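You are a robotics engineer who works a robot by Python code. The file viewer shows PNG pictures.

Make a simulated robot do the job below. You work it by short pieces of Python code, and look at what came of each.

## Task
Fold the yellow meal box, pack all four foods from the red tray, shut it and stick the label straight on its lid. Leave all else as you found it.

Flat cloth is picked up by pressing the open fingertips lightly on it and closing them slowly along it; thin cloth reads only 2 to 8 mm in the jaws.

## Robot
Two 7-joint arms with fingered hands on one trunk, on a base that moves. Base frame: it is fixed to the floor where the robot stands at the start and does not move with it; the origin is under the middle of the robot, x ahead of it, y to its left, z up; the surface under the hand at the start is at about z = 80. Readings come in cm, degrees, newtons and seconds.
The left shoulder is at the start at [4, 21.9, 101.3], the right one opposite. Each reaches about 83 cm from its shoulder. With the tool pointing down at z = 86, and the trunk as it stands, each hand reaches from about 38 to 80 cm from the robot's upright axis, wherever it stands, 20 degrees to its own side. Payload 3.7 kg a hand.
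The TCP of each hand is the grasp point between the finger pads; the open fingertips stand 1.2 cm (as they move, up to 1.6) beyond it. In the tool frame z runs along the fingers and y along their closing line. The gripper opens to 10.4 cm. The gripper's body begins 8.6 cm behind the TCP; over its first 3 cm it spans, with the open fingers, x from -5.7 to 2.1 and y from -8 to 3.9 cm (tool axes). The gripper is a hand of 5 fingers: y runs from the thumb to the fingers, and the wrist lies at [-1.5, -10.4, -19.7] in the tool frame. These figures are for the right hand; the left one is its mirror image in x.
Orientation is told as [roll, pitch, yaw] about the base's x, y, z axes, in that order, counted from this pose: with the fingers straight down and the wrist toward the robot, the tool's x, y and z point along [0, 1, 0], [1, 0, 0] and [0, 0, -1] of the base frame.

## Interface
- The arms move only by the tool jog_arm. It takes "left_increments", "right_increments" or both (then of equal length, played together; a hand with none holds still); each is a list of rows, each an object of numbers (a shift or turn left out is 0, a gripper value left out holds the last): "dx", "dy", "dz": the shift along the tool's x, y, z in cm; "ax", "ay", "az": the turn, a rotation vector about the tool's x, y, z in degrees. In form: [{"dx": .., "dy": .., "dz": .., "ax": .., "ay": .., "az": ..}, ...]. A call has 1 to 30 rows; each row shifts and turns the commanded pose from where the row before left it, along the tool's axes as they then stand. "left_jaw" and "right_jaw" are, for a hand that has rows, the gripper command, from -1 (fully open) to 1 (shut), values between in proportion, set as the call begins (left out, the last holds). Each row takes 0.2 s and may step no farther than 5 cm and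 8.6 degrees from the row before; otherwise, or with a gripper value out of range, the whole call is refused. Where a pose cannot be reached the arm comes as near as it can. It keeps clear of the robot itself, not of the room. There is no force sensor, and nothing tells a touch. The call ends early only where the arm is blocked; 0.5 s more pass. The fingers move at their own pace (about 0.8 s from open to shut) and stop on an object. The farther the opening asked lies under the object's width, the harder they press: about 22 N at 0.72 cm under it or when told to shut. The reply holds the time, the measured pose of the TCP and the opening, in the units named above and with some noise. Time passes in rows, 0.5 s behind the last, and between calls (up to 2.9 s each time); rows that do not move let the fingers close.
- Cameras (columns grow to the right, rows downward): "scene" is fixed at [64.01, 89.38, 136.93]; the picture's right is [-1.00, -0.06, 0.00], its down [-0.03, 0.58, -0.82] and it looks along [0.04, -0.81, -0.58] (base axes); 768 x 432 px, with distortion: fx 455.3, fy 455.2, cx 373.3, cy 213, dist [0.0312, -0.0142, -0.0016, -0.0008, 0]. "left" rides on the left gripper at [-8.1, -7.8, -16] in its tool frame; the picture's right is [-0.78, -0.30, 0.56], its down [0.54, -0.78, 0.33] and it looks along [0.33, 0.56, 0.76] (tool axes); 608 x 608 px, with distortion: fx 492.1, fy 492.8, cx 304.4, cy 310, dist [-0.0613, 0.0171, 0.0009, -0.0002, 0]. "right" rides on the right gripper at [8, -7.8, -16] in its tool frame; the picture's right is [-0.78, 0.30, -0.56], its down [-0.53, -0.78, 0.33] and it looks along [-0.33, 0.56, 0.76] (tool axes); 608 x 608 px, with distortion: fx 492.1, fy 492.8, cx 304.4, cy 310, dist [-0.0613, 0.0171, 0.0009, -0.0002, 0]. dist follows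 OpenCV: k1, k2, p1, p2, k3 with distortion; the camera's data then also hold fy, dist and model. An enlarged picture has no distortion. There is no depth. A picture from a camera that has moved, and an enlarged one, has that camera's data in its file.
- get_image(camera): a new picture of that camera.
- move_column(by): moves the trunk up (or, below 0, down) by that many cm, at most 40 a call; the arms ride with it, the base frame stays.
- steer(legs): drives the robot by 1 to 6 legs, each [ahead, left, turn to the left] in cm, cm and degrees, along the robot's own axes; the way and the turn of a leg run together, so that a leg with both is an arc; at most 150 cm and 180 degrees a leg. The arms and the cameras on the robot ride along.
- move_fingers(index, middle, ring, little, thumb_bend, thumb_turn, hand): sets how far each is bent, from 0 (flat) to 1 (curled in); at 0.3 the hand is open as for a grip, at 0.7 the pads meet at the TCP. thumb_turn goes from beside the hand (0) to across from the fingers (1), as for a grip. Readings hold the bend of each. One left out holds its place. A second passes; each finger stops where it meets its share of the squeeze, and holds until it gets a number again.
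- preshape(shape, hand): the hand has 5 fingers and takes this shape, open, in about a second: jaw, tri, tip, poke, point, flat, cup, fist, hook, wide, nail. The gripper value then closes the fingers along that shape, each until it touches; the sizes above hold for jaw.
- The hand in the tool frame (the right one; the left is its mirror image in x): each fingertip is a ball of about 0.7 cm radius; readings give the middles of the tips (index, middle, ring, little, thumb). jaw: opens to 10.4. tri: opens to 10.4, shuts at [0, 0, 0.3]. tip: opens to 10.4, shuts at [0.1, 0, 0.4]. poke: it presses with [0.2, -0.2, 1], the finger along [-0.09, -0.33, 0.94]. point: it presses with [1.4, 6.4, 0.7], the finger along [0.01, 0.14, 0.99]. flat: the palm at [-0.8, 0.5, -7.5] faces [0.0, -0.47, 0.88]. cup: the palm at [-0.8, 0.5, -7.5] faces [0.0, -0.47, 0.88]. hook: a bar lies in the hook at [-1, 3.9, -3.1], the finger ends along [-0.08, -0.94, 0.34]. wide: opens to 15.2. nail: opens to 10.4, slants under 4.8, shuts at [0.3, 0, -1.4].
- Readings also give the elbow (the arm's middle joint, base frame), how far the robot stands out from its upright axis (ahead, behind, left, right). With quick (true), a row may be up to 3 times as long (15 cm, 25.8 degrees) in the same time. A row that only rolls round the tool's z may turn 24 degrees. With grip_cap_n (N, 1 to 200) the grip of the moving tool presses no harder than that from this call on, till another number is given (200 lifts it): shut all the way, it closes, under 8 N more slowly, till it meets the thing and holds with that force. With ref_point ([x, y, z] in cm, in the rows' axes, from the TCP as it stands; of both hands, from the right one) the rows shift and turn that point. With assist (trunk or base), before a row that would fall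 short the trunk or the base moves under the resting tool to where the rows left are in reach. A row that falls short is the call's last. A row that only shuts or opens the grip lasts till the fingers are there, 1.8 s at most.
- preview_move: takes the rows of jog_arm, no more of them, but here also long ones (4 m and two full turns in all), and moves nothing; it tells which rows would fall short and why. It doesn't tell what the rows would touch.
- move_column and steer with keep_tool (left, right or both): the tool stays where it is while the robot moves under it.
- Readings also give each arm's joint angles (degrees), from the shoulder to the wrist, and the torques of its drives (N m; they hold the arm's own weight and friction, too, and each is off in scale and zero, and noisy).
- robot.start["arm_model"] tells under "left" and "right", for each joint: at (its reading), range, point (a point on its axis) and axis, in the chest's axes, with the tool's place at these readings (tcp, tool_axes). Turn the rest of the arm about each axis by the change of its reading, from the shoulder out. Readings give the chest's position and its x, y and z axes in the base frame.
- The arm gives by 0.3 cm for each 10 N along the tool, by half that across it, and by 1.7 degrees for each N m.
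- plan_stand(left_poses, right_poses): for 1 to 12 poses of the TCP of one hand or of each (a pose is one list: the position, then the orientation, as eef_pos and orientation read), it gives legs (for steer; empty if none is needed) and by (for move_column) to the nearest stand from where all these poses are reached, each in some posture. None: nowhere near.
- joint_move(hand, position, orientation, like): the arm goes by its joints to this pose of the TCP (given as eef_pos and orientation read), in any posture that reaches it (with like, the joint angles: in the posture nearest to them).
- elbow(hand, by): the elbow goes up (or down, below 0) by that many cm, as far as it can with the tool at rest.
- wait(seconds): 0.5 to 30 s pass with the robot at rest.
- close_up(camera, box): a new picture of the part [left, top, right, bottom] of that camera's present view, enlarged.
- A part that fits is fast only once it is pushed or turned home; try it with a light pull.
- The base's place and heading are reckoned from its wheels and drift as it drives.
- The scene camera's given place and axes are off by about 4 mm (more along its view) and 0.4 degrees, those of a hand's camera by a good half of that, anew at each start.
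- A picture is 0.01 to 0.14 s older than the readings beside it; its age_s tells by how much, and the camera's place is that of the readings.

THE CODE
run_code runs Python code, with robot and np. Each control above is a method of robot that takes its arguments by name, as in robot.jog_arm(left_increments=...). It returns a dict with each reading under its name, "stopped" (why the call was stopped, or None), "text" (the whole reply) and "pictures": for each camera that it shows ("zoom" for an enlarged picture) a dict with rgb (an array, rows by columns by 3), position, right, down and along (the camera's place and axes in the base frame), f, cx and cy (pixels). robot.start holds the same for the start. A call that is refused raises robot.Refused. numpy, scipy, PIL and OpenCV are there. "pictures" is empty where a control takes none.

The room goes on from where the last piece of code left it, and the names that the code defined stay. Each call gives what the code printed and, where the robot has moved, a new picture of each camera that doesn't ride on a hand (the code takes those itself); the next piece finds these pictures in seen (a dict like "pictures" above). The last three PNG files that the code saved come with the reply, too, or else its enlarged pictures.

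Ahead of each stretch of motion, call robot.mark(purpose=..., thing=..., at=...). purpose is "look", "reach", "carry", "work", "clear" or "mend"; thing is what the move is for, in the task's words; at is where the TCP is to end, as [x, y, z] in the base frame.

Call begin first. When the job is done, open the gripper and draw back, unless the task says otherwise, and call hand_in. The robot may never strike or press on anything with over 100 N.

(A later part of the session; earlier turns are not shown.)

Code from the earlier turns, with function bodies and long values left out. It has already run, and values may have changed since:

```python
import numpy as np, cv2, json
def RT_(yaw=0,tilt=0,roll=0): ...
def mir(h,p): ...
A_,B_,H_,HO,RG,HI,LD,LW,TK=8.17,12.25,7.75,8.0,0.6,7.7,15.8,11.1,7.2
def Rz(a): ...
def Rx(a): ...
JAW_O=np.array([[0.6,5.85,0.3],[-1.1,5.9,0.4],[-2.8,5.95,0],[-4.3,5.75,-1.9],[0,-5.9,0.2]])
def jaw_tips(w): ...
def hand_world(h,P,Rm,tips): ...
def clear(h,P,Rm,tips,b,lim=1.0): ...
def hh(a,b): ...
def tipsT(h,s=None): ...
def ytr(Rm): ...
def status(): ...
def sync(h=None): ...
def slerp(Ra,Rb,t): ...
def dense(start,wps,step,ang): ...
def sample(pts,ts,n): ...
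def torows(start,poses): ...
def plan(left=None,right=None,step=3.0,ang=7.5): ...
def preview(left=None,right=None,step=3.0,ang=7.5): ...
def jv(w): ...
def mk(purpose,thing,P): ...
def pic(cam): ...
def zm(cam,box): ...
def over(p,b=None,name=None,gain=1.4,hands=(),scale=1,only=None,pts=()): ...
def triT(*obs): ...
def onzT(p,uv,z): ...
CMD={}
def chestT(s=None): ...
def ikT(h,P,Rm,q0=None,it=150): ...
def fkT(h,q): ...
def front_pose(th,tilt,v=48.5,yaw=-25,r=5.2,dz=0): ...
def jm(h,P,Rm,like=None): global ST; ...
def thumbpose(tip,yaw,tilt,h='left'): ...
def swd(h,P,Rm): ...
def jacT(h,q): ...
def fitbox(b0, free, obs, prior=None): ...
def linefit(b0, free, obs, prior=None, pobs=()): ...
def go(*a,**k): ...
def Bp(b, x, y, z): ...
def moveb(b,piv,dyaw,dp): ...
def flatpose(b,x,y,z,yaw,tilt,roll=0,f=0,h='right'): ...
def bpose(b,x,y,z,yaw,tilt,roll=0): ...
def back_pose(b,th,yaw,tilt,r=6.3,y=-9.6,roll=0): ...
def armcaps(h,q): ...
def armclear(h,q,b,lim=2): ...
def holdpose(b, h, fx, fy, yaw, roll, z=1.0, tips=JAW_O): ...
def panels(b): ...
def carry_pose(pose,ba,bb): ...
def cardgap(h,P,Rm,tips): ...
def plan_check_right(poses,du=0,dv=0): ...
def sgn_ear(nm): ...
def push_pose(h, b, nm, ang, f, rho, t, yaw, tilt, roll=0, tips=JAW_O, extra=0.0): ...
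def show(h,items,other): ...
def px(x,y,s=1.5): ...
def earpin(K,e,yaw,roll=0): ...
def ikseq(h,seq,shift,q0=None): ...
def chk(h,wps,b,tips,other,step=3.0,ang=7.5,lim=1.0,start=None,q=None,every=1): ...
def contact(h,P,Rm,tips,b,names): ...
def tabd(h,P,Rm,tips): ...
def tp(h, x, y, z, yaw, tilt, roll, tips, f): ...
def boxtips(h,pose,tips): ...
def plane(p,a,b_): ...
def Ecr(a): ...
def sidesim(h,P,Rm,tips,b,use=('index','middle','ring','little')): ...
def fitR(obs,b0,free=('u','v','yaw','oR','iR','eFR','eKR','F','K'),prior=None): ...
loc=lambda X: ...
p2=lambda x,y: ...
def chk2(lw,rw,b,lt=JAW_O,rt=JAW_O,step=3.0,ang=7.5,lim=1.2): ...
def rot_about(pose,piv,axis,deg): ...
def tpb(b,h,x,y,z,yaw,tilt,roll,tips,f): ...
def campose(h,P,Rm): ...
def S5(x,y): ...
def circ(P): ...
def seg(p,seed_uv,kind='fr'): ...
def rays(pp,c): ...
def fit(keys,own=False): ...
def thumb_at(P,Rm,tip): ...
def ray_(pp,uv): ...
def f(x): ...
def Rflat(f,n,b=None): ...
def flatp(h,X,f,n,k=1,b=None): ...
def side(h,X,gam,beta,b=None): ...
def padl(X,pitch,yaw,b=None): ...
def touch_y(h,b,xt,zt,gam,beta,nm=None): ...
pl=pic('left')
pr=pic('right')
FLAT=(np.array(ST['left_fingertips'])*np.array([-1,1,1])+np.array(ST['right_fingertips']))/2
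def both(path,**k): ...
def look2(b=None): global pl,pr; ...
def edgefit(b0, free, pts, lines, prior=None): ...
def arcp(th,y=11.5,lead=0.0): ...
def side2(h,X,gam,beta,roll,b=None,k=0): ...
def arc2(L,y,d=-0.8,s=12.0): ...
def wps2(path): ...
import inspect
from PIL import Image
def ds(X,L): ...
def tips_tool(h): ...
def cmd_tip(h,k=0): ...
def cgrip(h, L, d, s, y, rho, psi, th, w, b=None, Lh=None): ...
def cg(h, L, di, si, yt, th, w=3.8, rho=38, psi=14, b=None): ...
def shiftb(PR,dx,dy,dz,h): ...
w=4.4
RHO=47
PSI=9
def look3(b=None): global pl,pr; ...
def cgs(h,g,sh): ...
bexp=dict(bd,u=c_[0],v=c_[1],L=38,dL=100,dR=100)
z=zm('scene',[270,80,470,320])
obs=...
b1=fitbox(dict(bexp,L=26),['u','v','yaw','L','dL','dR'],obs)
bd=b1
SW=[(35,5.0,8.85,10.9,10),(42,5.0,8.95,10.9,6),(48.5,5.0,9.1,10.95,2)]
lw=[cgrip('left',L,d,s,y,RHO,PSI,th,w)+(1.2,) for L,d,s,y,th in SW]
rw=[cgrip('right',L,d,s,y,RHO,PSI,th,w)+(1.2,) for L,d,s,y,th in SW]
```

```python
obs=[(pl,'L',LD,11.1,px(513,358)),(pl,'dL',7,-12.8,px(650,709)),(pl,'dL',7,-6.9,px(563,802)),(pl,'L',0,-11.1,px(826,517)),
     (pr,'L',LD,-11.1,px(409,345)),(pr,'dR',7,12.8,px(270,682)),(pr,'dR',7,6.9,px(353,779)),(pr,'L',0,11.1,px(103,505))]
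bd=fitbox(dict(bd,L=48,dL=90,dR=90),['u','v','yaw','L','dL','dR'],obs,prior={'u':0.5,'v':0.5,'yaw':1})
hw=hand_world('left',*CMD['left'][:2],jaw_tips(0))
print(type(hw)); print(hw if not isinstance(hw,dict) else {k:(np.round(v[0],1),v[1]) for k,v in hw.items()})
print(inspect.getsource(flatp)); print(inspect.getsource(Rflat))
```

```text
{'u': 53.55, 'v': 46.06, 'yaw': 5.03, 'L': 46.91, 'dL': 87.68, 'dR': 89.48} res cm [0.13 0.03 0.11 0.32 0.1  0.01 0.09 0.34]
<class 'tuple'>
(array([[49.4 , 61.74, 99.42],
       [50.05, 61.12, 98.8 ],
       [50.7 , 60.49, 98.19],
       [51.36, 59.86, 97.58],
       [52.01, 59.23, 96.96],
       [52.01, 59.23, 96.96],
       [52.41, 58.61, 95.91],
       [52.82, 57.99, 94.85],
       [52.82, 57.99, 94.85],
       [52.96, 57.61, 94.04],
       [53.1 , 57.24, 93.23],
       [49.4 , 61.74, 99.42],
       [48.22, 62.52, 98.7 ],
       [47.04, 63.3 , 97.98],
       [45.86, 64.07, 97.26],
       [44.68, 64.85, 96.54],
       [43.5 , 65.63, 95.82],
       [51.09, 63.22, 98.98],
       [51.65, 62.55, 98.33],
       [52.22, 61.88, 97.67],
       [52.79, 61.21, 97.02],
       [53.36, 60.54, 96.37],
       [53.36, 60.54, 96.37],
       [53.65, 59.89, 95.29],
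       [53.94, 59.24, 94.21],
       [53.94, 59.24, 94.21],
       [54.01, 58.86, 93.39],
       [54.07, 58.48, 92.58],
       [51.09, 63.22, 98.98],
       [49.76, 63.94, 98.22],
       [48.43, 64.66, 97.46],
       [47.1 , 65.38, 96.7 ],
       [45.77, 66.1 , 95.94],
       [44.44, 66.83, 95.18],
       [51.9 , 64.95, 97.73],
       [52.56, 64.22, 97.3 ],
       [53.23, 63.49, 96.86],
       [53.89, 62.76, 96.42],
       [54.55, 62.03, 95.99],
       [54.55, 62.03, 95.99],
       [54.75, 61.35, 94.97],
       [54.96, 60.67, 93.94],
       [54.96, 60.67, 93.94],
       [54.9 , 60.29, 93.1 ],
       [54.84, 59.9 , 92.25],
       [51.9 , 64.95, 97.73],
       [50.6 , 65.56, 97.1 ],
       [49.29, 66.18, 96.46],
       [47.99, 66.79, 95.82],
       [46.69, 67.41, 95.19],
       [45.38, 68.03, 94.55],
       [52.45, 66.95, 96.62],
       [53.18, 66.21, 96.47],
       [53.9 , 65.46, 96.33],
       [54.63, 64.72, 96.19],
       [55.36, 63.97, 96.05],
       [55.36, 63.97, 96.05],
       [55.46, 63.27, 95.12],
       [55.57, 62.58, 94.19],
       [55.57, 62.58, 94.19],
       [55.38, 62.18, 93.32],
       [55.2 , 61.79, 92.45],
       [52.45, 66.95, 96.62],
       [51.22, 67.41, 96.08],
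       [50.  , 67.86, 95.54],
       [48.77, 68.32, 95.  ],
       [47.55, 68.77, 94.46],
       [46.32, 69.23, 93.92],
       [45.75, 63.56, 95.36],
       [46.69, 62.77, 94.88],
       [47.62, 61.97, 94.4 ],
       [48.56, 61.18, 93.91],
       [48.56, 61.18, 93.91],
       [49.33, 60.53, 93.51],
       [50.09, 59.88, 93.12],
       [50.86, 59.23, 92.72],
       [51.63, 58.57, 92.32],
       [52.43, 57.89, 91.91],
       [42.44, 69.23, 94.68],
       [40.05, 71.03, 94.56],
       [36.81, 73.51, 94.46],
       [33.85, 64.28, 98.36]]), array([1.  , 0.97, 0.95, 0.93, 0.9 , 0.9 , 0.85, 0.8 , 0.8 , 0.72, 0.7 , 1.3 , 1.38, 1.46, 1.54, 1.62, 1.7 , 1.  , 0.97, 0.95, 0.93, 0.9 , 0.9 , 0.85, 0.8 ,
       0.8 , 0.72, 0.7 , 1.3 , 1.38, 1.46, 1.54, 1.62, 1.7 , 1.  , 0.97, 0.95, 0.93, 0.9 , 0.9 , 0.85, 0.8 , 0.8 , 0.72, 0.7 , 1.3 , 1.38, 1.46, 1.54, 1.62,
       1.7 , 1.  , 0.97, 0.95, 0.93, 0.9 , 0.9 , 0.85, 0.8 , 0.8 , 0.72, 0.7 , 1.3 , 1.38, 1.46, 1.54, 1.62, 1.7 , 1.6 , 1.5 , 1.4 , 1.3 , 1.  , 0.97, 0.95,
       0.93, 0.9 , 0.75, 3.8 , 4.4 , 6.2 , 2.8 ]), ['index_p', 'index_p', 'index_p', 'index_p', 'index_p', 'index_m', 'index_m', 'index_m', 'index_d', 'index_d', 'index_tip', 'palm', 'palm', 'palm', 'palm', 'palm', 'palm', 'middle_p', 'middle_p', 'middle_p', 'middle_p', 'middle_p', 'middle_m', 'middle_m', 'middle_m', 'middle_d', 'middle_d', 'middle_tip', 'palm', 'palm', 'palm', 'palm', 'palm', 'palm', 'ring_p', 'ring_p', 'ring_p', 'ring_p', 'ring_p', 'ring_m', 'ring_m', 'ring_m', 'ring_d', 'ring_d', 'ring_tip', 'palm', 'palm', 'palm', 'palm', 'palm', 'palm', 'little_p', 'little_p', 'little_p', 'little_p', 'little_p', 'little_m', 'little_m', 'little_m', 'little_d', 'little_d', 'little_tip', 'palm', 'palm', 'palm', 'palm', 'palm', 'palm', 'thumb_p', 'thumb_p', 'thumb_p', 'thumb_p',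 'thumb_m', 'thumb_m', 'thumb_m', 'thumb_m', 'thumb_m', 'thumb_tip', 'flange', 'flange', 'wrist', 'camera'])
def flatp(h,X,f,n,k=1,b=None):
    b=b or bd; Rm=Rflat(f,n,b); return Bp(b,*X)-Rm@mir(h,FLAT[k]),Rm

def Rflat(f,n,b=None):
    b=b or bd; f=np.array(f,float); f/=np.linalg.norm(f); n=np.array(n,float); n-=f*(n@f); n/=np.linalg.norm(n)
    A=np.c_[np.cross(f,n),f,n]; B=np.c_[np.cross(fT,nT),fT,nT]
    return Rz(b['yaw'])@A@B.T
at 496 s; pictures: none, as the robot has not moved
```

```python
def pad(h,X,pitch,yaw,b=None):   # yaw>0: fingers point toward the other hand's side
    sg=1 if h=='right' else -1
    p_,y_=np.radians([pitch,sg*yaw]); f=[np.cos(p_)*np.cos(y_),np.cos(p_)*np.sin(y_),np.sin(p_)]
    # keep the finger row level along the box's y
    n=np.cross([0,1,0],f); n=n*np.sign(-n[2])
    return flatp(h,X,f,n,1,b)
JS=jaw_tips(0)
def lidpt(al,s,y,off=0.85):
    a=np.radians(al); return np.array([8.17-s*np.cos(a)+off*np.sin(a),y,7.85+s*np.sin(a)+off*np.cos(a)])
def stop(h,al,s,y,yaw,tilt,roll,off=0.85,tips=JS,b=None):
    # lowest fingertip (against the lid's plane) placed at lid point (s,y)
    b=b or bd; sg=1 if h=='right' else -1
    Rm=RT_(b['yaw']+sg*yaw,tilt,sg*roll); a=np.radians(al); n=Rz(b['yaw'])@np.array([np.sin(a),0,np.cos(a)])
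    tt=np.array([Rm@mir(h,t) for t in tips]); k=int(np.argmin(tt@n))
    return Bp(b,*lidpt(al,s,y,off))-tt[k],Rm,k
def Epos(al,tau,t=7.2,off=0):
    a,be=np.radians([al,al-tau]); return np.array([8.17-15.8*np.cos(a)-t*np.cos(be)+off*np.sin(be),7.85+15.8*np.sin(a)+t*np.sin(be)+off*np.cos(be)])
res=[]
for hs,hp in (('right','left'),('left','right')):
    sg=1 if hs=='left' else -1
    for y0 in (2,5):
        pads=[pad(hp,(-6,sg*(y0-2),24.6),15,18),pad(hp,(-7.3,sg*(y0-2),19.3),15,18),pad(hp,(-8.6,sg*(y0-2),9.9),0,18)]
        for yaw in (30,45,60,75,90):
            for tilt in (0,15,30,45):
                for roll in (-30,-15,0,15,30):
                    P,Rm,k=stop(hs,43,1.8,sg*y0,yaw,tilt,roll); sw_=swd(hs,P,Rm)
                    if sw_>58.5: continue
                    c=clear(hs,P,Rm,JS,dict(bd,L=47),3)
                    c2=min([v[1] for kk,v in c.items() if not v[0].endswith('_tip')]+[3])
                    d=min(hh((hs,P,Rm,JS),(hp,*p_,FLAT))[0] for p_ in pads)
                    pts,rad,nm=hand_world(hs,P,Rm,JS)
                    cam=loc(pts[-1])
                    res.append((hs,y0,yaw,tilt,roll,k,sw_,d,c,cam.round(1)))
for r_ in res:
    if r_[7]>2.0 and 'T' not in r_[8]: print(r_)
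```

```text
('right', 5, 30, 15, 30, 4, 57.4, 5.0, {'K': ('middle_tip', 1.1), 'L': ('thumb_tip', 0.0), 'dR': ('thumb_p', 3.0)}, array([ -2.8, -11. ,  26.7]))
('right', 5, 60, 45, -15, 4, 55.8, 7.1, {'K': ('thumb_tip', 1.1), 'L': ('thumb_p', -1.6), 'dR': ('thumb_p', -1.4)}, array([ -9.9, -15.3,  14.2]))
('right', 5, 60, 45, 0, 4, 57.4, 7.8, {'K': ('thumb_tip', 1.1), 'L': ('thumb_p', -0.6), 'dR': ('thumb_p', -0.6)}, array([ -8.6, -16. ,  16.6]))
('right', 5, 75, 30, -30, 0, 56.5, 8.2, {'K': ('thumb_tip', 0.7), 'L': ('thumb_p', -0.6), 'dR': ('thumb_p', -0.6)}, array([ -8.5, -17.9,  14.9]))
('right', 5, 90, 15, -30, 0, 58.3, 8.2, {'K': ('thumb_tip', 1.0), 'L': ('index_tip', 0.1), 'dR': ('thumb_p', 1.1)}, array([ -6.6, -18.3,  18.3]))
('left', 2, 30, 0, 15, 4, 56.5, 3.4, {'K': ('middle_tip', 1.0), 'L': ('thumb_tip', -0.0)}, array([-1. ,  2.6, 28.6]))
('left', 2, 30, 0, 30, 4, 58.5, 7.6, {'K': ('middle_tip', 0.8), 'L': ('thumb_tip', -0.0)}, array([ 1.5,  7. , 28.9]))
('left', 2, 45, 15, 30, 4, 58.0, 7.9, {'K': ('middle_tip', 1.1), 'L': ('thumb_tip', -0.0)}, array([-0.9, 10.4, 26.7]))
('left', 2, 75, 45, -30, 0, 56.1, 9.2, {'K': ('thumb_tip', 0.4), 'L': ('thumb_p', -1.7), 'dL': ('palm', -1.4)}, array([-6.8, 17.6, 10.9]))
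('left', 2, 75, 45, -15, 4, 57.0, 9.2, {'K': ('thumb_tip', 1.1), 'L': ('thumb_p', -0.5), 'dL': ('palm', -0.3)}, array([-6.7, 16.4, 14.2]))
('left', 2, 90, 30, -30, 0, 57.7, 9.1, {'K': ('thumb_tip', 0.7), 'L': ('index_tip', 0.0), 'dL': ('thumb_p', 0.9)}, array([-4.6, 18.6, 14.9]))
('left', 5, 30, 0, 15, 4, 56.0, 3.4, {'K': ('middle_tip', 1.0), 'L': ('thumb_tip', 0.0)}, array([-1. ,  5.6, 28.6]))
('left', 5, 30, 0, 30, 4, 58.3, 7.6, {'K': ('middle_tip', 0.8), 'L': ('thumb_tip', 0.0)}, array([ 1.5, 10. , 28.9]))
('left', 5, 30, 15, 30, 4, 53.7, 5.0, {'K': ('middle_tip', 1.1), 'L': ('thumb_tip', 0.0), 'dL': ('thumb_p', 3.0)}, array([-2.8, 11. , 26.7]))
('left', 5, 45, 15, 30, 4, 57.9, 7.9, {'K': ('middle_tip', 1.1), 'L': ('thumb_tip', 0.0)}, array([-0.9, 13.4, 26.7]))
('left', 5, 60, 45, -15, 4, 52.2, 7.1, {'K': ('thumb_tip', 1.1), 'L': ('thumb_p', -1.6), 'dL': ('thumb_p', -1.4)}, array([-9.9, 15.3, 14.2]))
('left', 5, 60, 45, 0, 4, 53.9, 7.8, {'K': ('thumb_tip', 1.1), 'L': ('thumb_p', -0.6), 'dL': ('thumb_p', -0.6)}, array([-8.6, 16. , 16.6]))
('left', 5, 60, 45, 15, 4, 55.6, 9.0, {'K': ('thumb_tip', 1.1), 'L': ('thumb_m', -0.0), 'dL': ('thumb_p', 0.2)}, array([-6.9, 17.1, 18.5]))
('left', 5, 60, 45, 30, 4, 57.3, 10.8, {'K': ('thumb_tip', 1.1), 'L': ('thumb_tip', 0.0), 'dL': ('thumb_p', 0.6)}, array([-4.7, 18.3, 19.8]))
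('left', 5, 75, 30, -30, 0, 52.9, 8.2, {'K': ('thumb_tip', 0.7), 'L': ('thumb_p', -0.6), 'dL': ('thumb_p', -0.6)}, array([-8.5, 17.9, 14.9]))
('left', 5, 75, 30, -15, 4, 55.2, 8.8, {'K': ('thumb_tip', 1.1), 'L': ('thumb_tip', 0.0), 'dL': ('thumb_p', 0.9)}, array([-7.1, 16.9, 18.3]))
('left', 5, 75, 30, 0, 4, 58.3, 10.0, {'K': ('thumb_tip', 1.1), 'L': ('thumb_tip', 0.0), 'dL': ('thumb_p', 2.1)}, array([-4.6, 17.5, 20.9]))
('left', 5, 75, 45, -30, 0, 56.3, 9.2, {'K': ('thumb_tip', 0.4), 'eKL': ('thumb_p', 2.7), 'L': ('thumb_p', -1.2), 'dL': ('thumb_p', -1.2), 'oL': ('thumb_p', 2.3), 'iL': ('thumb_p', 2.1)}, array([-6.8, 20.6, 10.9]))
('left', 5, 75, 45, -15, 4, 57.1, 9.2, {'K': ('thumb_tip', 1.1), 'L': ('thumb_p', -0.4), 'dL': ('thumb_p', -0.4)}, array([-6.7, 19.4, 14.2]))
('left', 5, 90, 15, -30, 0, 54.7, 8.2, {'K': ('thumb_tip', 1.0), 'L': ('index_tip', 0.1), 'dL': ('thumb_p', 1.1)}, array([-6.6, 18.3, 18.3]))
('left', 5, 90, 30, -30, 0, 57.8, 9.1, {'K': ('thumb_tip', 0.7), 'L': ('index_tip', 0.1), 'dL': ('thumb_p', 0.5)}, array([-4.6, 21.6, 14.9]))
at 496 s; pictures: none, as the robot has not moved
```

```python
al=90-bd['L']; YS=-4.5; SO=(30,15,28)
nl=np.array([np.sin(np.radians(al)),0,np.cos(np.radians(al))])
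Rh=stop('right',al,1.8,YS,*SO,off=4.2)[:2]
c0=CMD['right'][:2]
rw=[shiftb(c0,0.6,2.2,0.9,'right')+(2.0,),(shiftb(c0,4.6,3.2,5.4,'right')[0],slerp(c0[1],Rh[1],0.5)),(shiftb(Rh,0,5,1.8,'right')[0],slerp(c0[1],Rh[1],0.85)),Rh]
PIT=24; PY=18; YP=-3.0
def padA(al,tau,c=2.2,off=0.95,pit=PIT,dx=0,dz=0):
    E=Epos(al,tau); p=np.radians(pit)
    X=E+off*np.array([-np.sin(p),np.cos(p)])+c*np.array([np.cos(p),np.sin(p)])
    return pad('left',(X[0]+dx,YP,X[1]+dz),pit,PY)
def padB(al,tau,t,pit,off=0.8,dx=0,dz=0):
    X=Epos(al,tau,t,off); return pad('left',(X[0]+dx,YP,X[1]+dz),pit,PY)
Lh=padA(al,2,dx=-4.0,dz=3.0)
c0=CMD['left'][:2]
lw=[shiftb(c0,0.4,2.2,0.9,'left')+(2.0,),(shiftb(c0,-5,4.5,3.5,'left')[0],slerp(c0[1],Lh[1],0.3)),(shiftb(Lh,0,9,-1.5,'left')[0],slerp(c0[1],Lh[1],0.7)),Lh]
chk2(lw,rw,bd,jaw_tips(w),jaw_tips(w),lim=2.0)
for tt in (JAW_O,FLAT): print(clear('left',*Lh,tt,bd,5),[loc(Lh[0]+Lh[1]@mir('left',t)).round(1).tolist() for t in tt])
pa=[padA(al,2),padA(43,20),padA(42,40),padA(40,62),padB(35,78,5.2,14),padB(30,92,5.4,4),padB(28.5,103,5.5,-4)]
for p_ in pa: print(loc(p_[0]+p_[1]@mir('left',FLAT[1])).round(1),swd('left',*p_),hh(('left',*p_,FLAT),('right',*stop('right',35,1.8,YS,*SO)[:2],JS)))
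r=preview(left=lw+pa,right=rw+[stop('right',al,1.8,YS,*SO)[:2]])
```

```text
0 [ 0.6 13.7 13.3] 43.9 0.0 {'L': ('index_tip', 1.3), 'dL': ('index_tip', 1.3)} | [  0.7 -13.   13.1] 0.0 {'L': ('index_tip', 0.9), 'dR': ('index_tip', 0.9), 'oR': ('thumb_tip', 2.0)} 23.1
1 [-1.  14.9 14.3] 41.3 0.0 {} | [  1.2 -14.   13.8] 0.0 {} 25.3
2 [-3.3 15.9 15.5] 37.6 0.0 {} | [  2.3 -14.3  15.1] 0.0 {} 27.0
3 [-5.6 15.7 16.2] 34.2 0.0 {} | [  3.5 -14.6  16.4] 0.0 {} 27.9
4 [-7.8 14.  16.4] 31.1 0.0 {'T': ('index_m', 1.8)} | [  4.6 -14.9  17.6] 0.0 {} 27.7
5 [-10.   12.2  16.6] 28.2 0.0 {'T': ('index_m', 1.6)} | [  5.8 -14.   17.4] 0.0 {} 27.0
6 [-12.1  10.4  16.8] 25.6 0.0 {} | [  7.2 -12.7  16.6] 0.0 {} 26.1
7 [-14.3   8.7  16.9] 23.4 0.7 {} | [  8.5 -11.3  15.7] 0.0 {} 24.8
8 [-15.9   6.7  17.2] 22.0 3.2 {} | [  9.8 -10.   14.8] 0.0 {} 22.8
9 [-15.9   3.9  17.6] 22.7 2.0 {} | [10.4 -8.3 14. ] 0.0 {} 19.5
10 [-15.9   1.1  18.1] 24.0 0.0 {} | [10.4 -6.3 13.3] 0.0 {} 16.1
11 [-15.9  -1.6  18.6] 25.9 0.0 {} | [10.4 -4.4 12.6] 0.0 {'L': ('thumb_tip', 1.7)} 13.8
{'T': ('ring_tip', 2.3)} [[-12.5, -3.7, 22.9], [-12.0, -2.1, 23.1], [-11.8, -0.4, 23.6], [-13.1, 1.3, 24.8], [-19.1, -0.2, 13.8]]
{'T': ('index_tip', 4.4)} [[-12.5, -4.7, 27.0], [-11.2, -3.0, 28.1], [-11.4, -0.6, 28.0], [-13.0, 2.2, 27.2], [-17.4, -6.2, 25.4]]
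[-7.2 -3.  25.1] 29.8 (4.3, 'index_tip', 'camera')
[-8.4 -3.  23.2] 30.0 (5.8, 'middle_tip', 'camera')
[-9.1 -3.  20.4] 31.1 (7.5, 'middle_tip', 'camera')
[-9.  -3.  17.1] 33.3 (9.6, 'middle_tip', 'camera')
[-9.1 -3.  14. ] 31.7 (12.0, 'middle_tip', 'camera')
[-8.8 -3.  11.4] 30.6 (13.4, 'middle_tip', 'thumb_p')
[-8.  -3.  10.3] 30.2 (12.9, 'middle_tip', 'thumb_p')
rows 20 left hand would fall short: row 8, 9 (row 8: joint 4 at its end (1 is at the shoulder); short by 0.3 cm and 0.0 degrees; another posture of the arm reaches the last pose; with assist the robot looks for a place from which the rows are in reach)
left fingertips at the last pose, as now bent (base frame): [[53.0, 23.0, 85.2], [54.0, 24.4, 85.2], [54.9, 25.7, 85.6], [55.4, 27.2, 86.7], [48.9, 26.6, 82.9]]
right fingertips at the last pose, as now bent (base frame): [[76.4, 15.5, 90.5], [76.7, 14.1, 89.7], [77.0, 12.5, 89.4], [77.3, 10.5, 89.7], [70.8, 14.6, 89.1]]
at 496 s; pictures: scene
```

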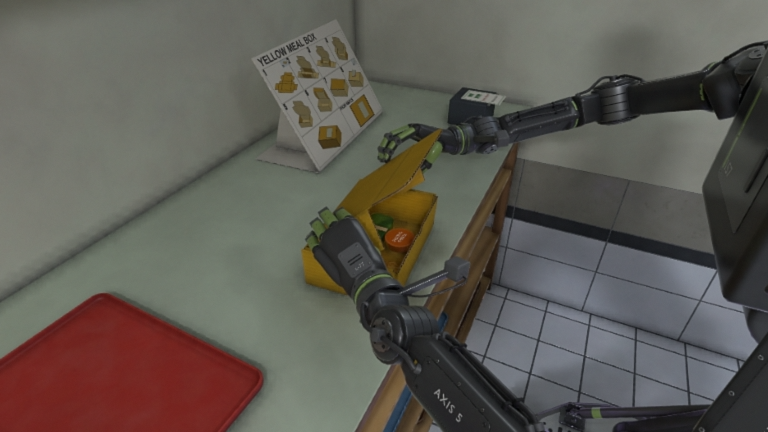

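```python
Lh=shiftb(padA(al,2,dx=0.3,dz=2.2),0,19.5,0,'left')
c0=CMD['left'][:2]
lw=[shiftb(c0,0.4,2.2,0.9,'left')+(2.0,),(shiftb(c0,-4,5.0,3.0,'left')[0],slerp(c0[1],Lh[1],0.35)),Lh]
chk2(lw,rw,bd,jaw_tips(w),jaw_tips(w),lim=2.0)
for tt in (JAW_O,FLAT): print(clear('left',*Lh,tt,bd,5),[loc(Lh[0]+Lh[1]@mir('left',t)).round(1).tolist() for t in tt])
r=preview(left=lw+[padA(al,2,dx=0.3,dz=1.8)]+pa,right=rw+[stop('right',al,1.8,YS,*SO)[:2]])
```

```text
0 [ 0.5 13.3 13.2] 43.9 0.0 {'L': ('index_tip', 1.0), 'dL': ('index_tip', 1.0)} | [  0.8 -13.4  13.3] 0.0 {'L': ('index_tip', 1.3), 'dR': ('index_tip', 1.3)} 23.1
1 [ 0.1 14.6 13.8] 42.9 0.0 {'L': ('index_tip', 2.0), 'dL': ('index_tip', 2.0)} | [  2.  -14.2  14.7] 0.0 {} 25.1
2 [-1.6 15.6 14.6] 39.9 0.0 {} | [  3.5 -14.6  16.4] 0.0 {} 26.9
3 [-3.3 16.7 15.4] 36.9 0.0 {} | [  5. -15.  18.] 0.0 {} 28.9
4 [-5.  17.1 16. ] 34.0 0.0 {} | [  6.7 -13.1  16.8] 0.0 {} 28.7
5 [-6.7 17.3 16.4] 31.1 0.0 {} | [  8.5 -11.3  15.7] 0.0 {} 28.8
6 [-8.3 17.5 16.9] 28.5 0.0 {} | [10.3 -9.5 14.5] 0.0 {} 29.3
7 [-10.   17.7  17.3] 26.0 0.0 {} | [10.4 -7.  13.5] 0.0 {} 27.8
8 [-11.6  17.9  17.8] 23.7 0.2 {} | [10.4 -4.4 12.6] 0.0 {'L': ('thumb_tip', 1.7)} 25.6
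{'T': ('index_tip', 4.3)} [[-8.2, 15.8, 22.1], [-7.7, 17.4, 22.3], [-7.5, 19.1, 22.8], [-8.8, 20.8, 24.0], [-14.8, 19.3, 13.0]]
{'T': ('index_tip', 4.8)} [[-8.2, 14.8, 26.2], [-6.9, 16.5, 27.3], [-7.1, 19.0, 27.2], [-8.7, 21.7, 26.4], [-13.2, 13.3, 24.6]]
rows 21 every row is in reach
left fingertips at the last pose, as now bent (base frame): [[53.0, 23.0, 85.2], [53.9, 24.4, 85.2], [54.8, 25.7, 85.6], [55.4, 27.2, 86.7], [48.8, 26.6, 82.9]]
right fingertips at the last pose, as now bent (base frame): [[76.4, 15.5, 90.6], [76.7, 14.1, 89.8], [77.0, 12.5, 89.4], [77.3, 10.5, 89.7], [70.8, 14.6, 89.1]]
at 496 s; pictures: scene
```

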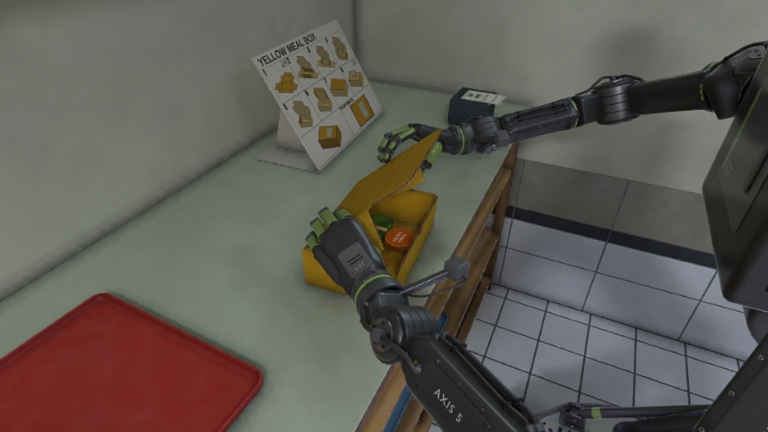

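```python
Lh=shiftb(padA(al,2,dx=2.3,dz=3.0),0,19.5,0,'left')
lw=[shiftb(c0,0.4,2.2,0.9,'left')+(2.0,),(shiftb(c0,-3.5,5.0,3.0,'left')[0],slerp(c0[1],Lh[1],0.35)),Lh]
print(swd('left',*Lh))
mk('reach','tuck of the yellow meal box',Lh[0])
go(left=lw,right=rw)
ST=robot.preshape(shape='flat',hand='left')
look3(bd)
z=zm('scene',[270,110,470,310]); over(z,bd,'/tmp/z.png',scale=2)
```

```text
25.1
t 498.7 stopped None
left P [42.46 63.2  98.6 ] ytr [-9.8 52.1  6.7] err [ 0.06  0.17 -0.01] [-0.1  0.2  0.1] w 4.3 q [ -1  40  -8 140  -1 -43  33] tau [5.1, 6.14, 3.79, 5.37, -0.52, 0.98, 0.15]
   tips [[44.35, 62.08, 100.6], [44.7, 63.76, 100.76], [44.73, 65.24, 101.31], [44.04, 66.82, 102.24], [40.9, 63.74, 95.98]] bend [0.54, 0.53, 0.53, 0.53, 0.55, 1.0]
right P [64.3  42.76 92.4 ] ytr [34.7 14.6 27.9] err [-0.03  0.12 -0.24] [-0.3  0.2 -0.2] w 4.43 q [  96    7 -132   39    5   31  141] tau [14.26, 0.43, 3.94, -3.12, 0.33, -0.75, -0.15]
   tips [[66.48, 44.69, 92.99], [67.33, 43.56, 92.14], [68.31, 42.19, 91.74], [69.24, 40.52, 92.08], [61.67, 41.55, 91.49]] bend [0.53, 0.53, 0.53, 0.53, 0.52, 1.0]
left [[-4.3, 23.7, 14.8], [-5.4, 22.5, 16.8], [-5.4, 23.2, 19.1], [-3.7, 23.7, 21.9], [0.7, 25.8, 13.0]]
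right [[-6.9, 0.2, -2.6], [-6.8, -1.0, -3.8], [-7.1, -1.9, -5.3], [-7.9, -2.2, -7.0], [-2.4, 2.8, -5.3]]
at 500 s; pictures: scene, l.png, r.png, z.png
```

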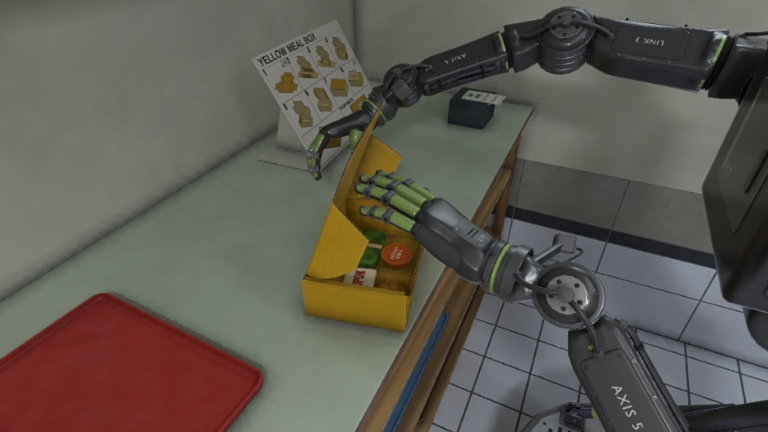

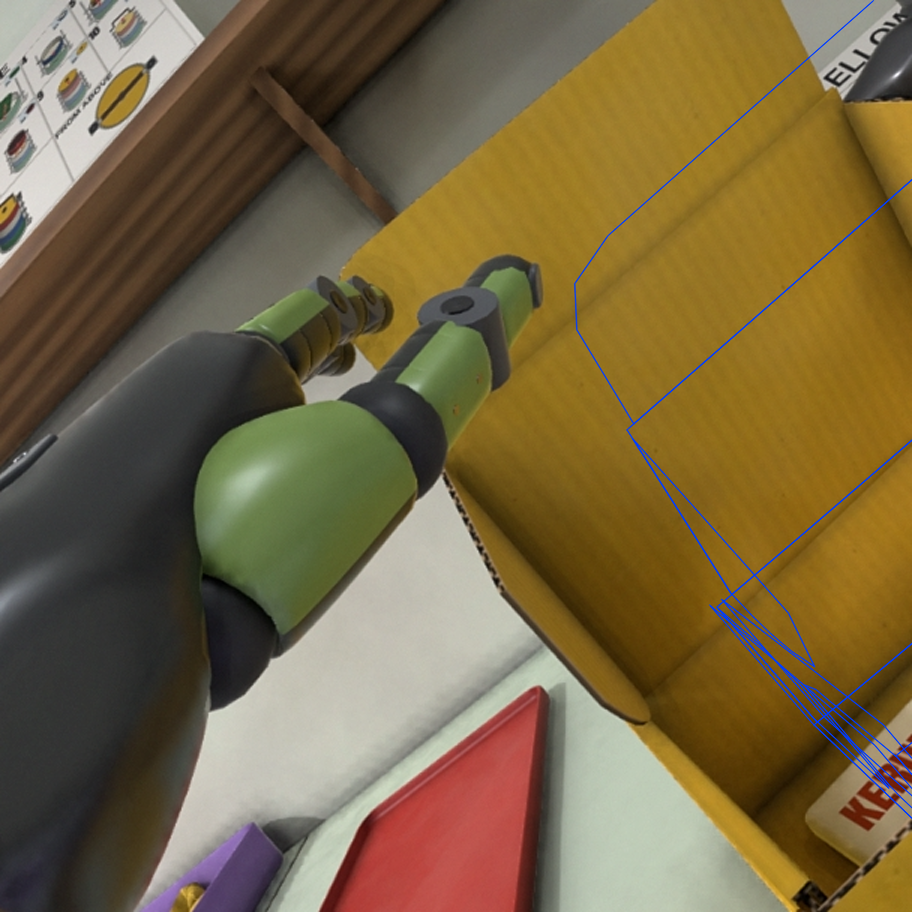

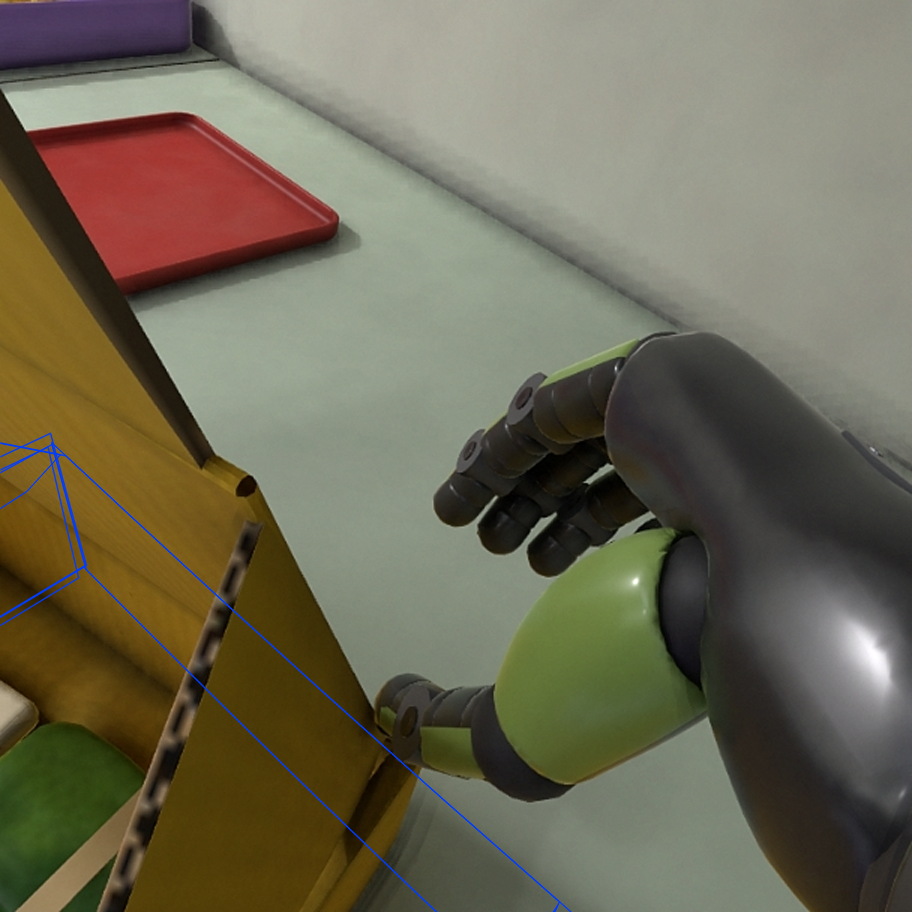

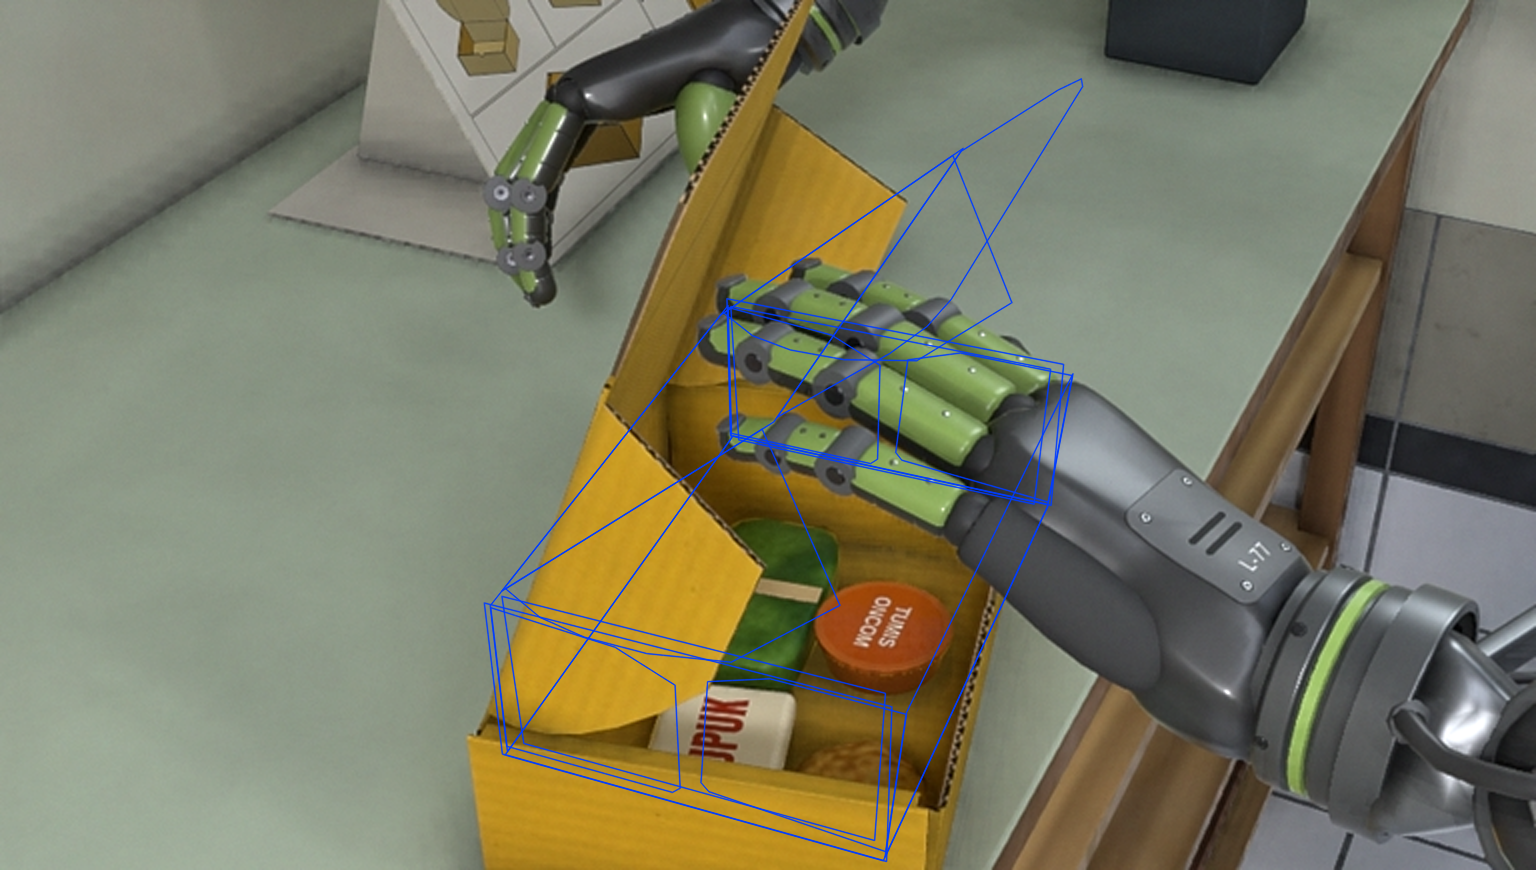

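```python
z=zm('scene',[280,90,440,340]); Image.fromarray(z['rgb']).resize((1536,870),Image.LANCZOS).save('/tmp/z.png')
z2=zm('scene',[295,240,375,300]); Image.fromarray(z2['rgb']).resize((1536,870),Image.LANCZOS).save('/tmp/z2.png')
z3=zm('left',[360,380,608,608]); Image.fromarray(z3['rgb']).resize((1216,1216),Image.LANCZOS).save('/tmp/z3.png')
```

```text
at 500 s; pictures: z.png, z2.png, z3.png
```

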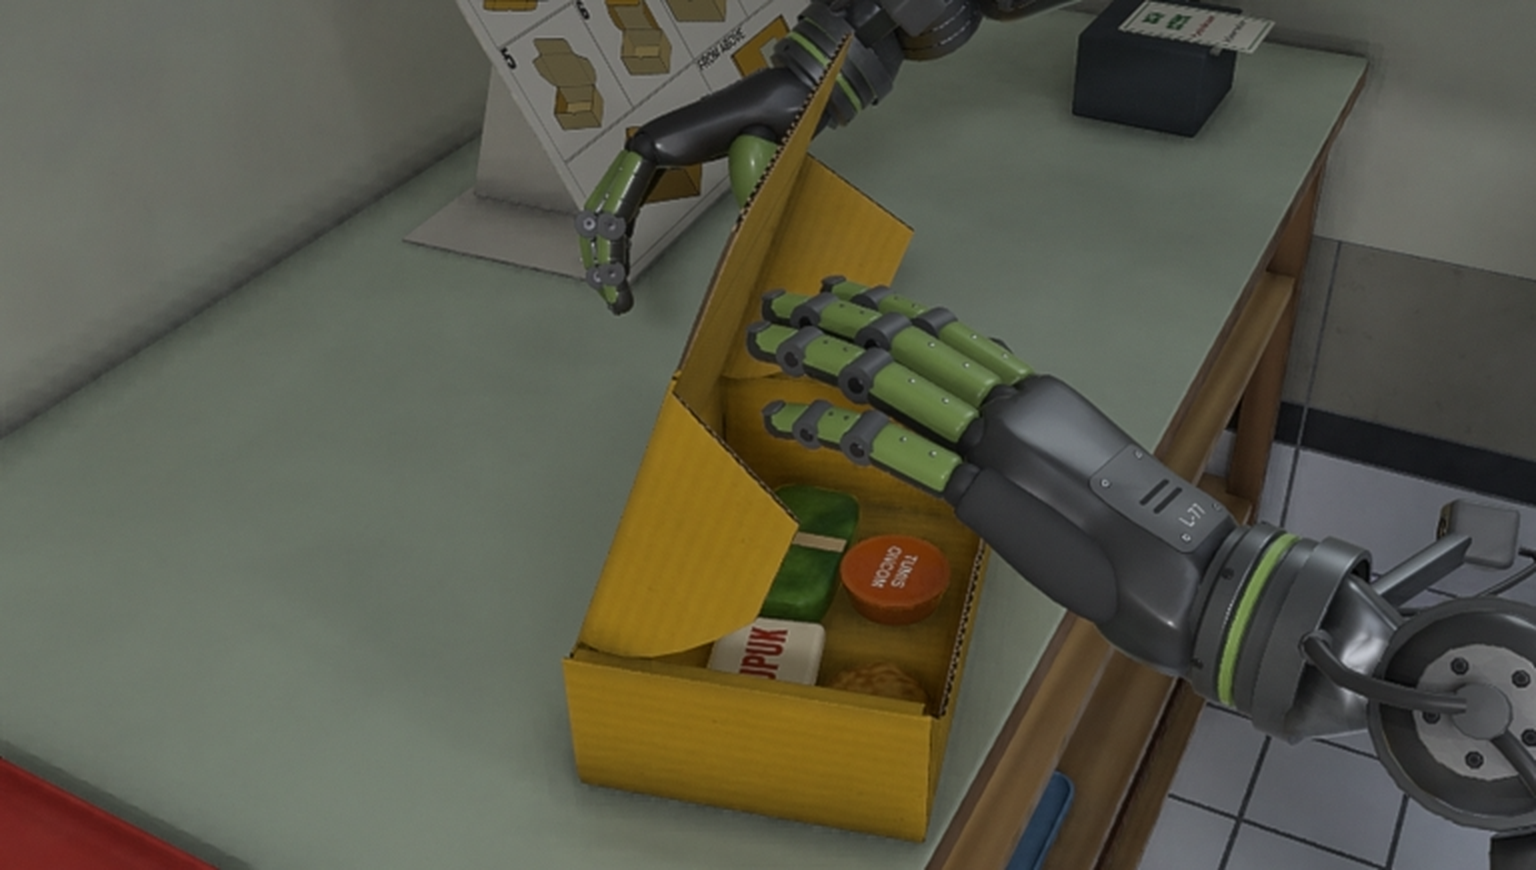

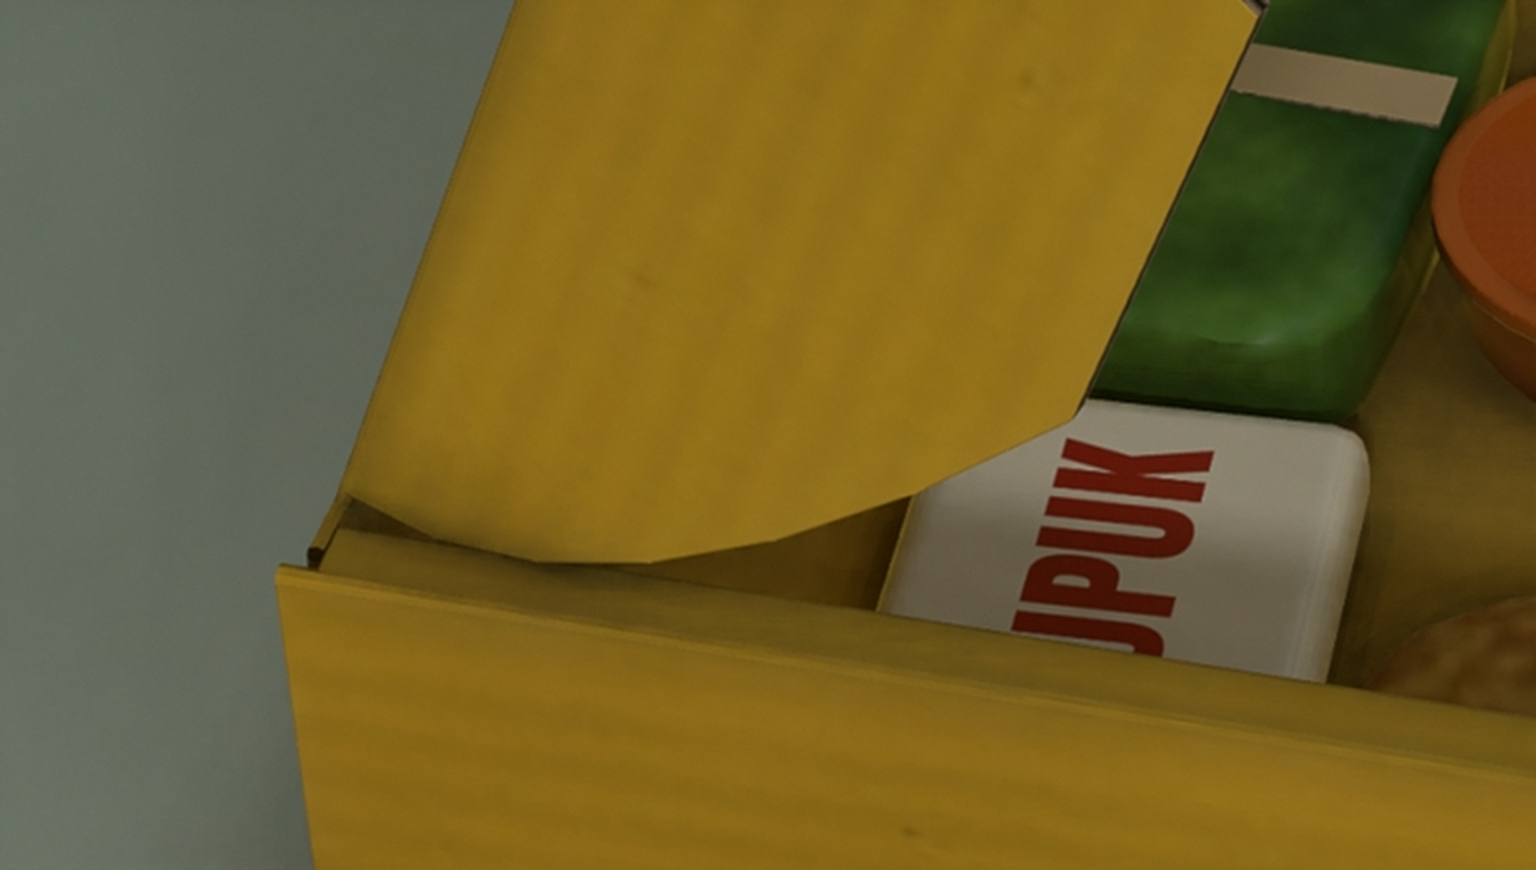

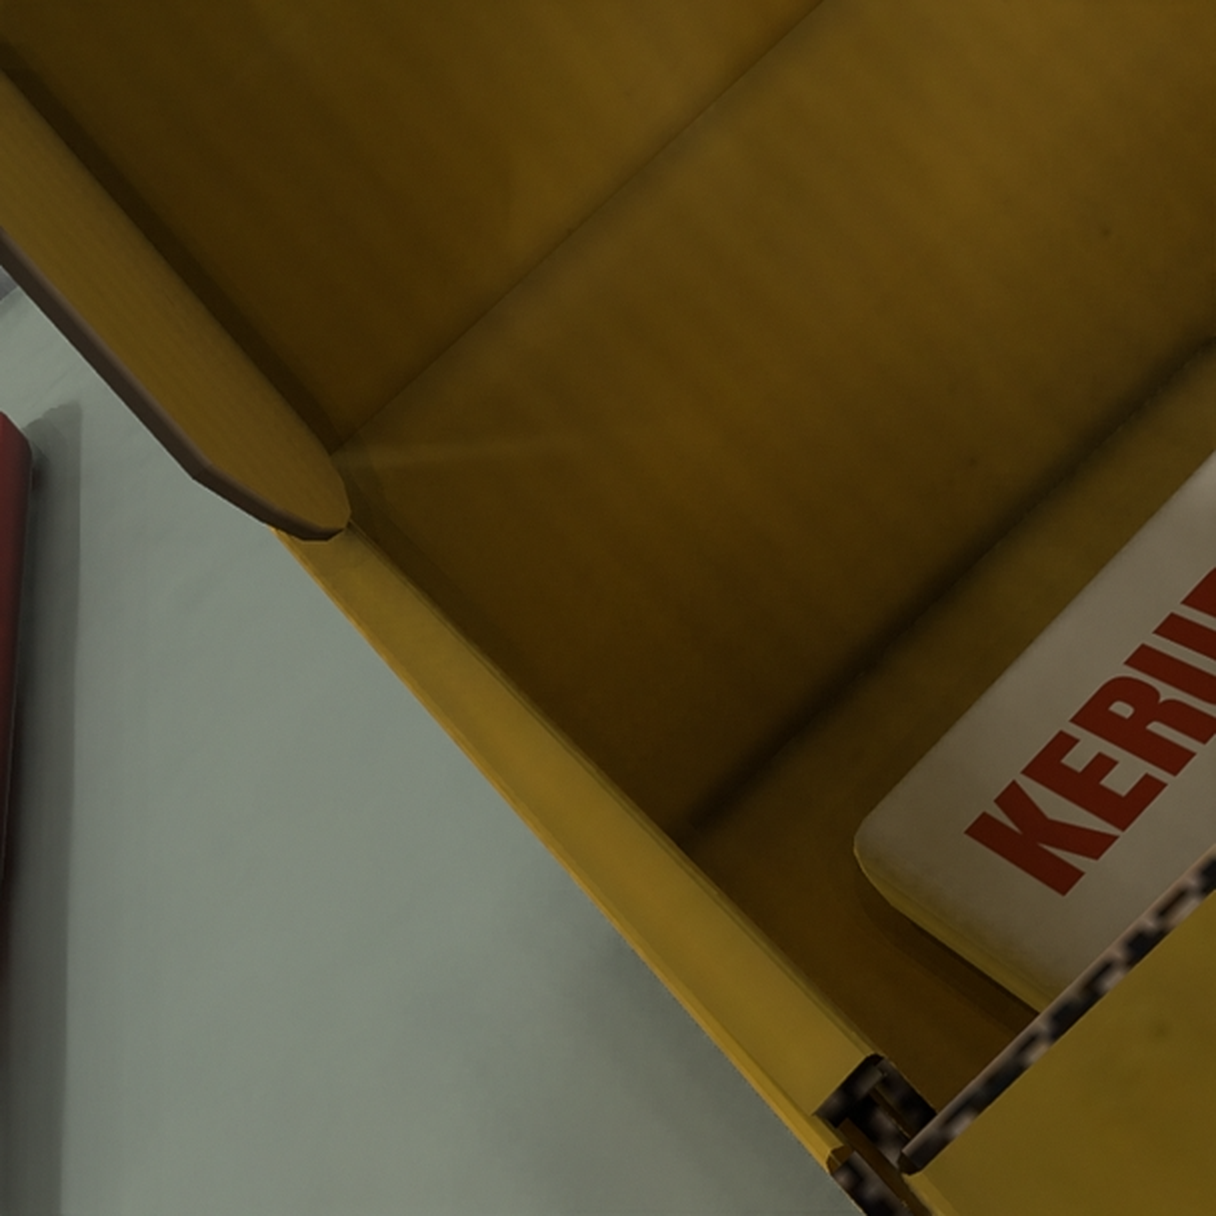

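```python
obs=[(z,'K',H_,12.05,px(564,660,2)),(z,'K',0,12.05,px(580,783,2)),(z,'F',H_,-12.05,px(938,717,2)),(z,'oL',0,8.3,px(926,841,2)),(z,'L',LD,11.1,px(676,378,2)),(z,'dL',7,-12.8,px(797,527,2)),(z,'dL',7,-6.9,px(757,618,2)),(z,'dR',7,12.8,px(913,231,2)),
     (pl,'L',LD,-11.1,px(835,90)),(pl,'dL',7,-12.8,px(501,592)),(pl,'L',0,11.1,px(642,697)),(pl,'F',H_,-12.05,px(818,906)),
     (pr,'L',LD,-11.1,px(243,483))]
bd=fitbox(dict(bd,v=52,L=25,dL=75,dR=75),['u','v','yaw','L','dL','dR'],obs)
for h in ('left','right'): print(h,[ds(loc(t),bd['L']).round(1).tolist() for t in tipsT(h)])
print(clear('right',*CMD['right'][:2],jaw_tips(w),bd,3),clear('left',*CMD['left'][:2],FLAT,bd,4))
over(pl,bd,'/tmp/l.png',scale=1.5); over(pr,bd,'/tmp/r.png',scale=1.5); over(z,bd,'/tmp/z.png',scale=2)
```

```text
{'u': 51.98, 'v': 51.37, 'yaw': 12.77, 'L': 20.36, 'dL': 78.1, 'dR': 75.4} res cm [0.34 0.49 0.17 0.17 0.19 0.05 0.27 0.   0.38 0.19 0.03 0.17 0.14]
left [[4.5, 22.3, 10.0], [2.8, 21.6, 11.7], [2.8, 22.1, 14.1], [4.1, 21.7, 17.1], [10.1, 22.0, 8.8]]
right [[-6.0, 3.3, -9.8], [-6.3, 2.3, -11.1], [-6.8, 1.7, -12.7], [-7.4, 1.8, -14.5], [-0.5, 3.7, -11.8]]
{'L': ('thumb_tip', 0.1), 'T': ('camera', 2.4), 'dR': ('thumb_tip', 0.1), 'oR': ('thumb_tip', 2.8), 'iR': ('thumb_tip', 2.7)} {'T': ('middle_tip', 2.0)}
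at 500 s; pictures: l.png, r.png, z.png
```

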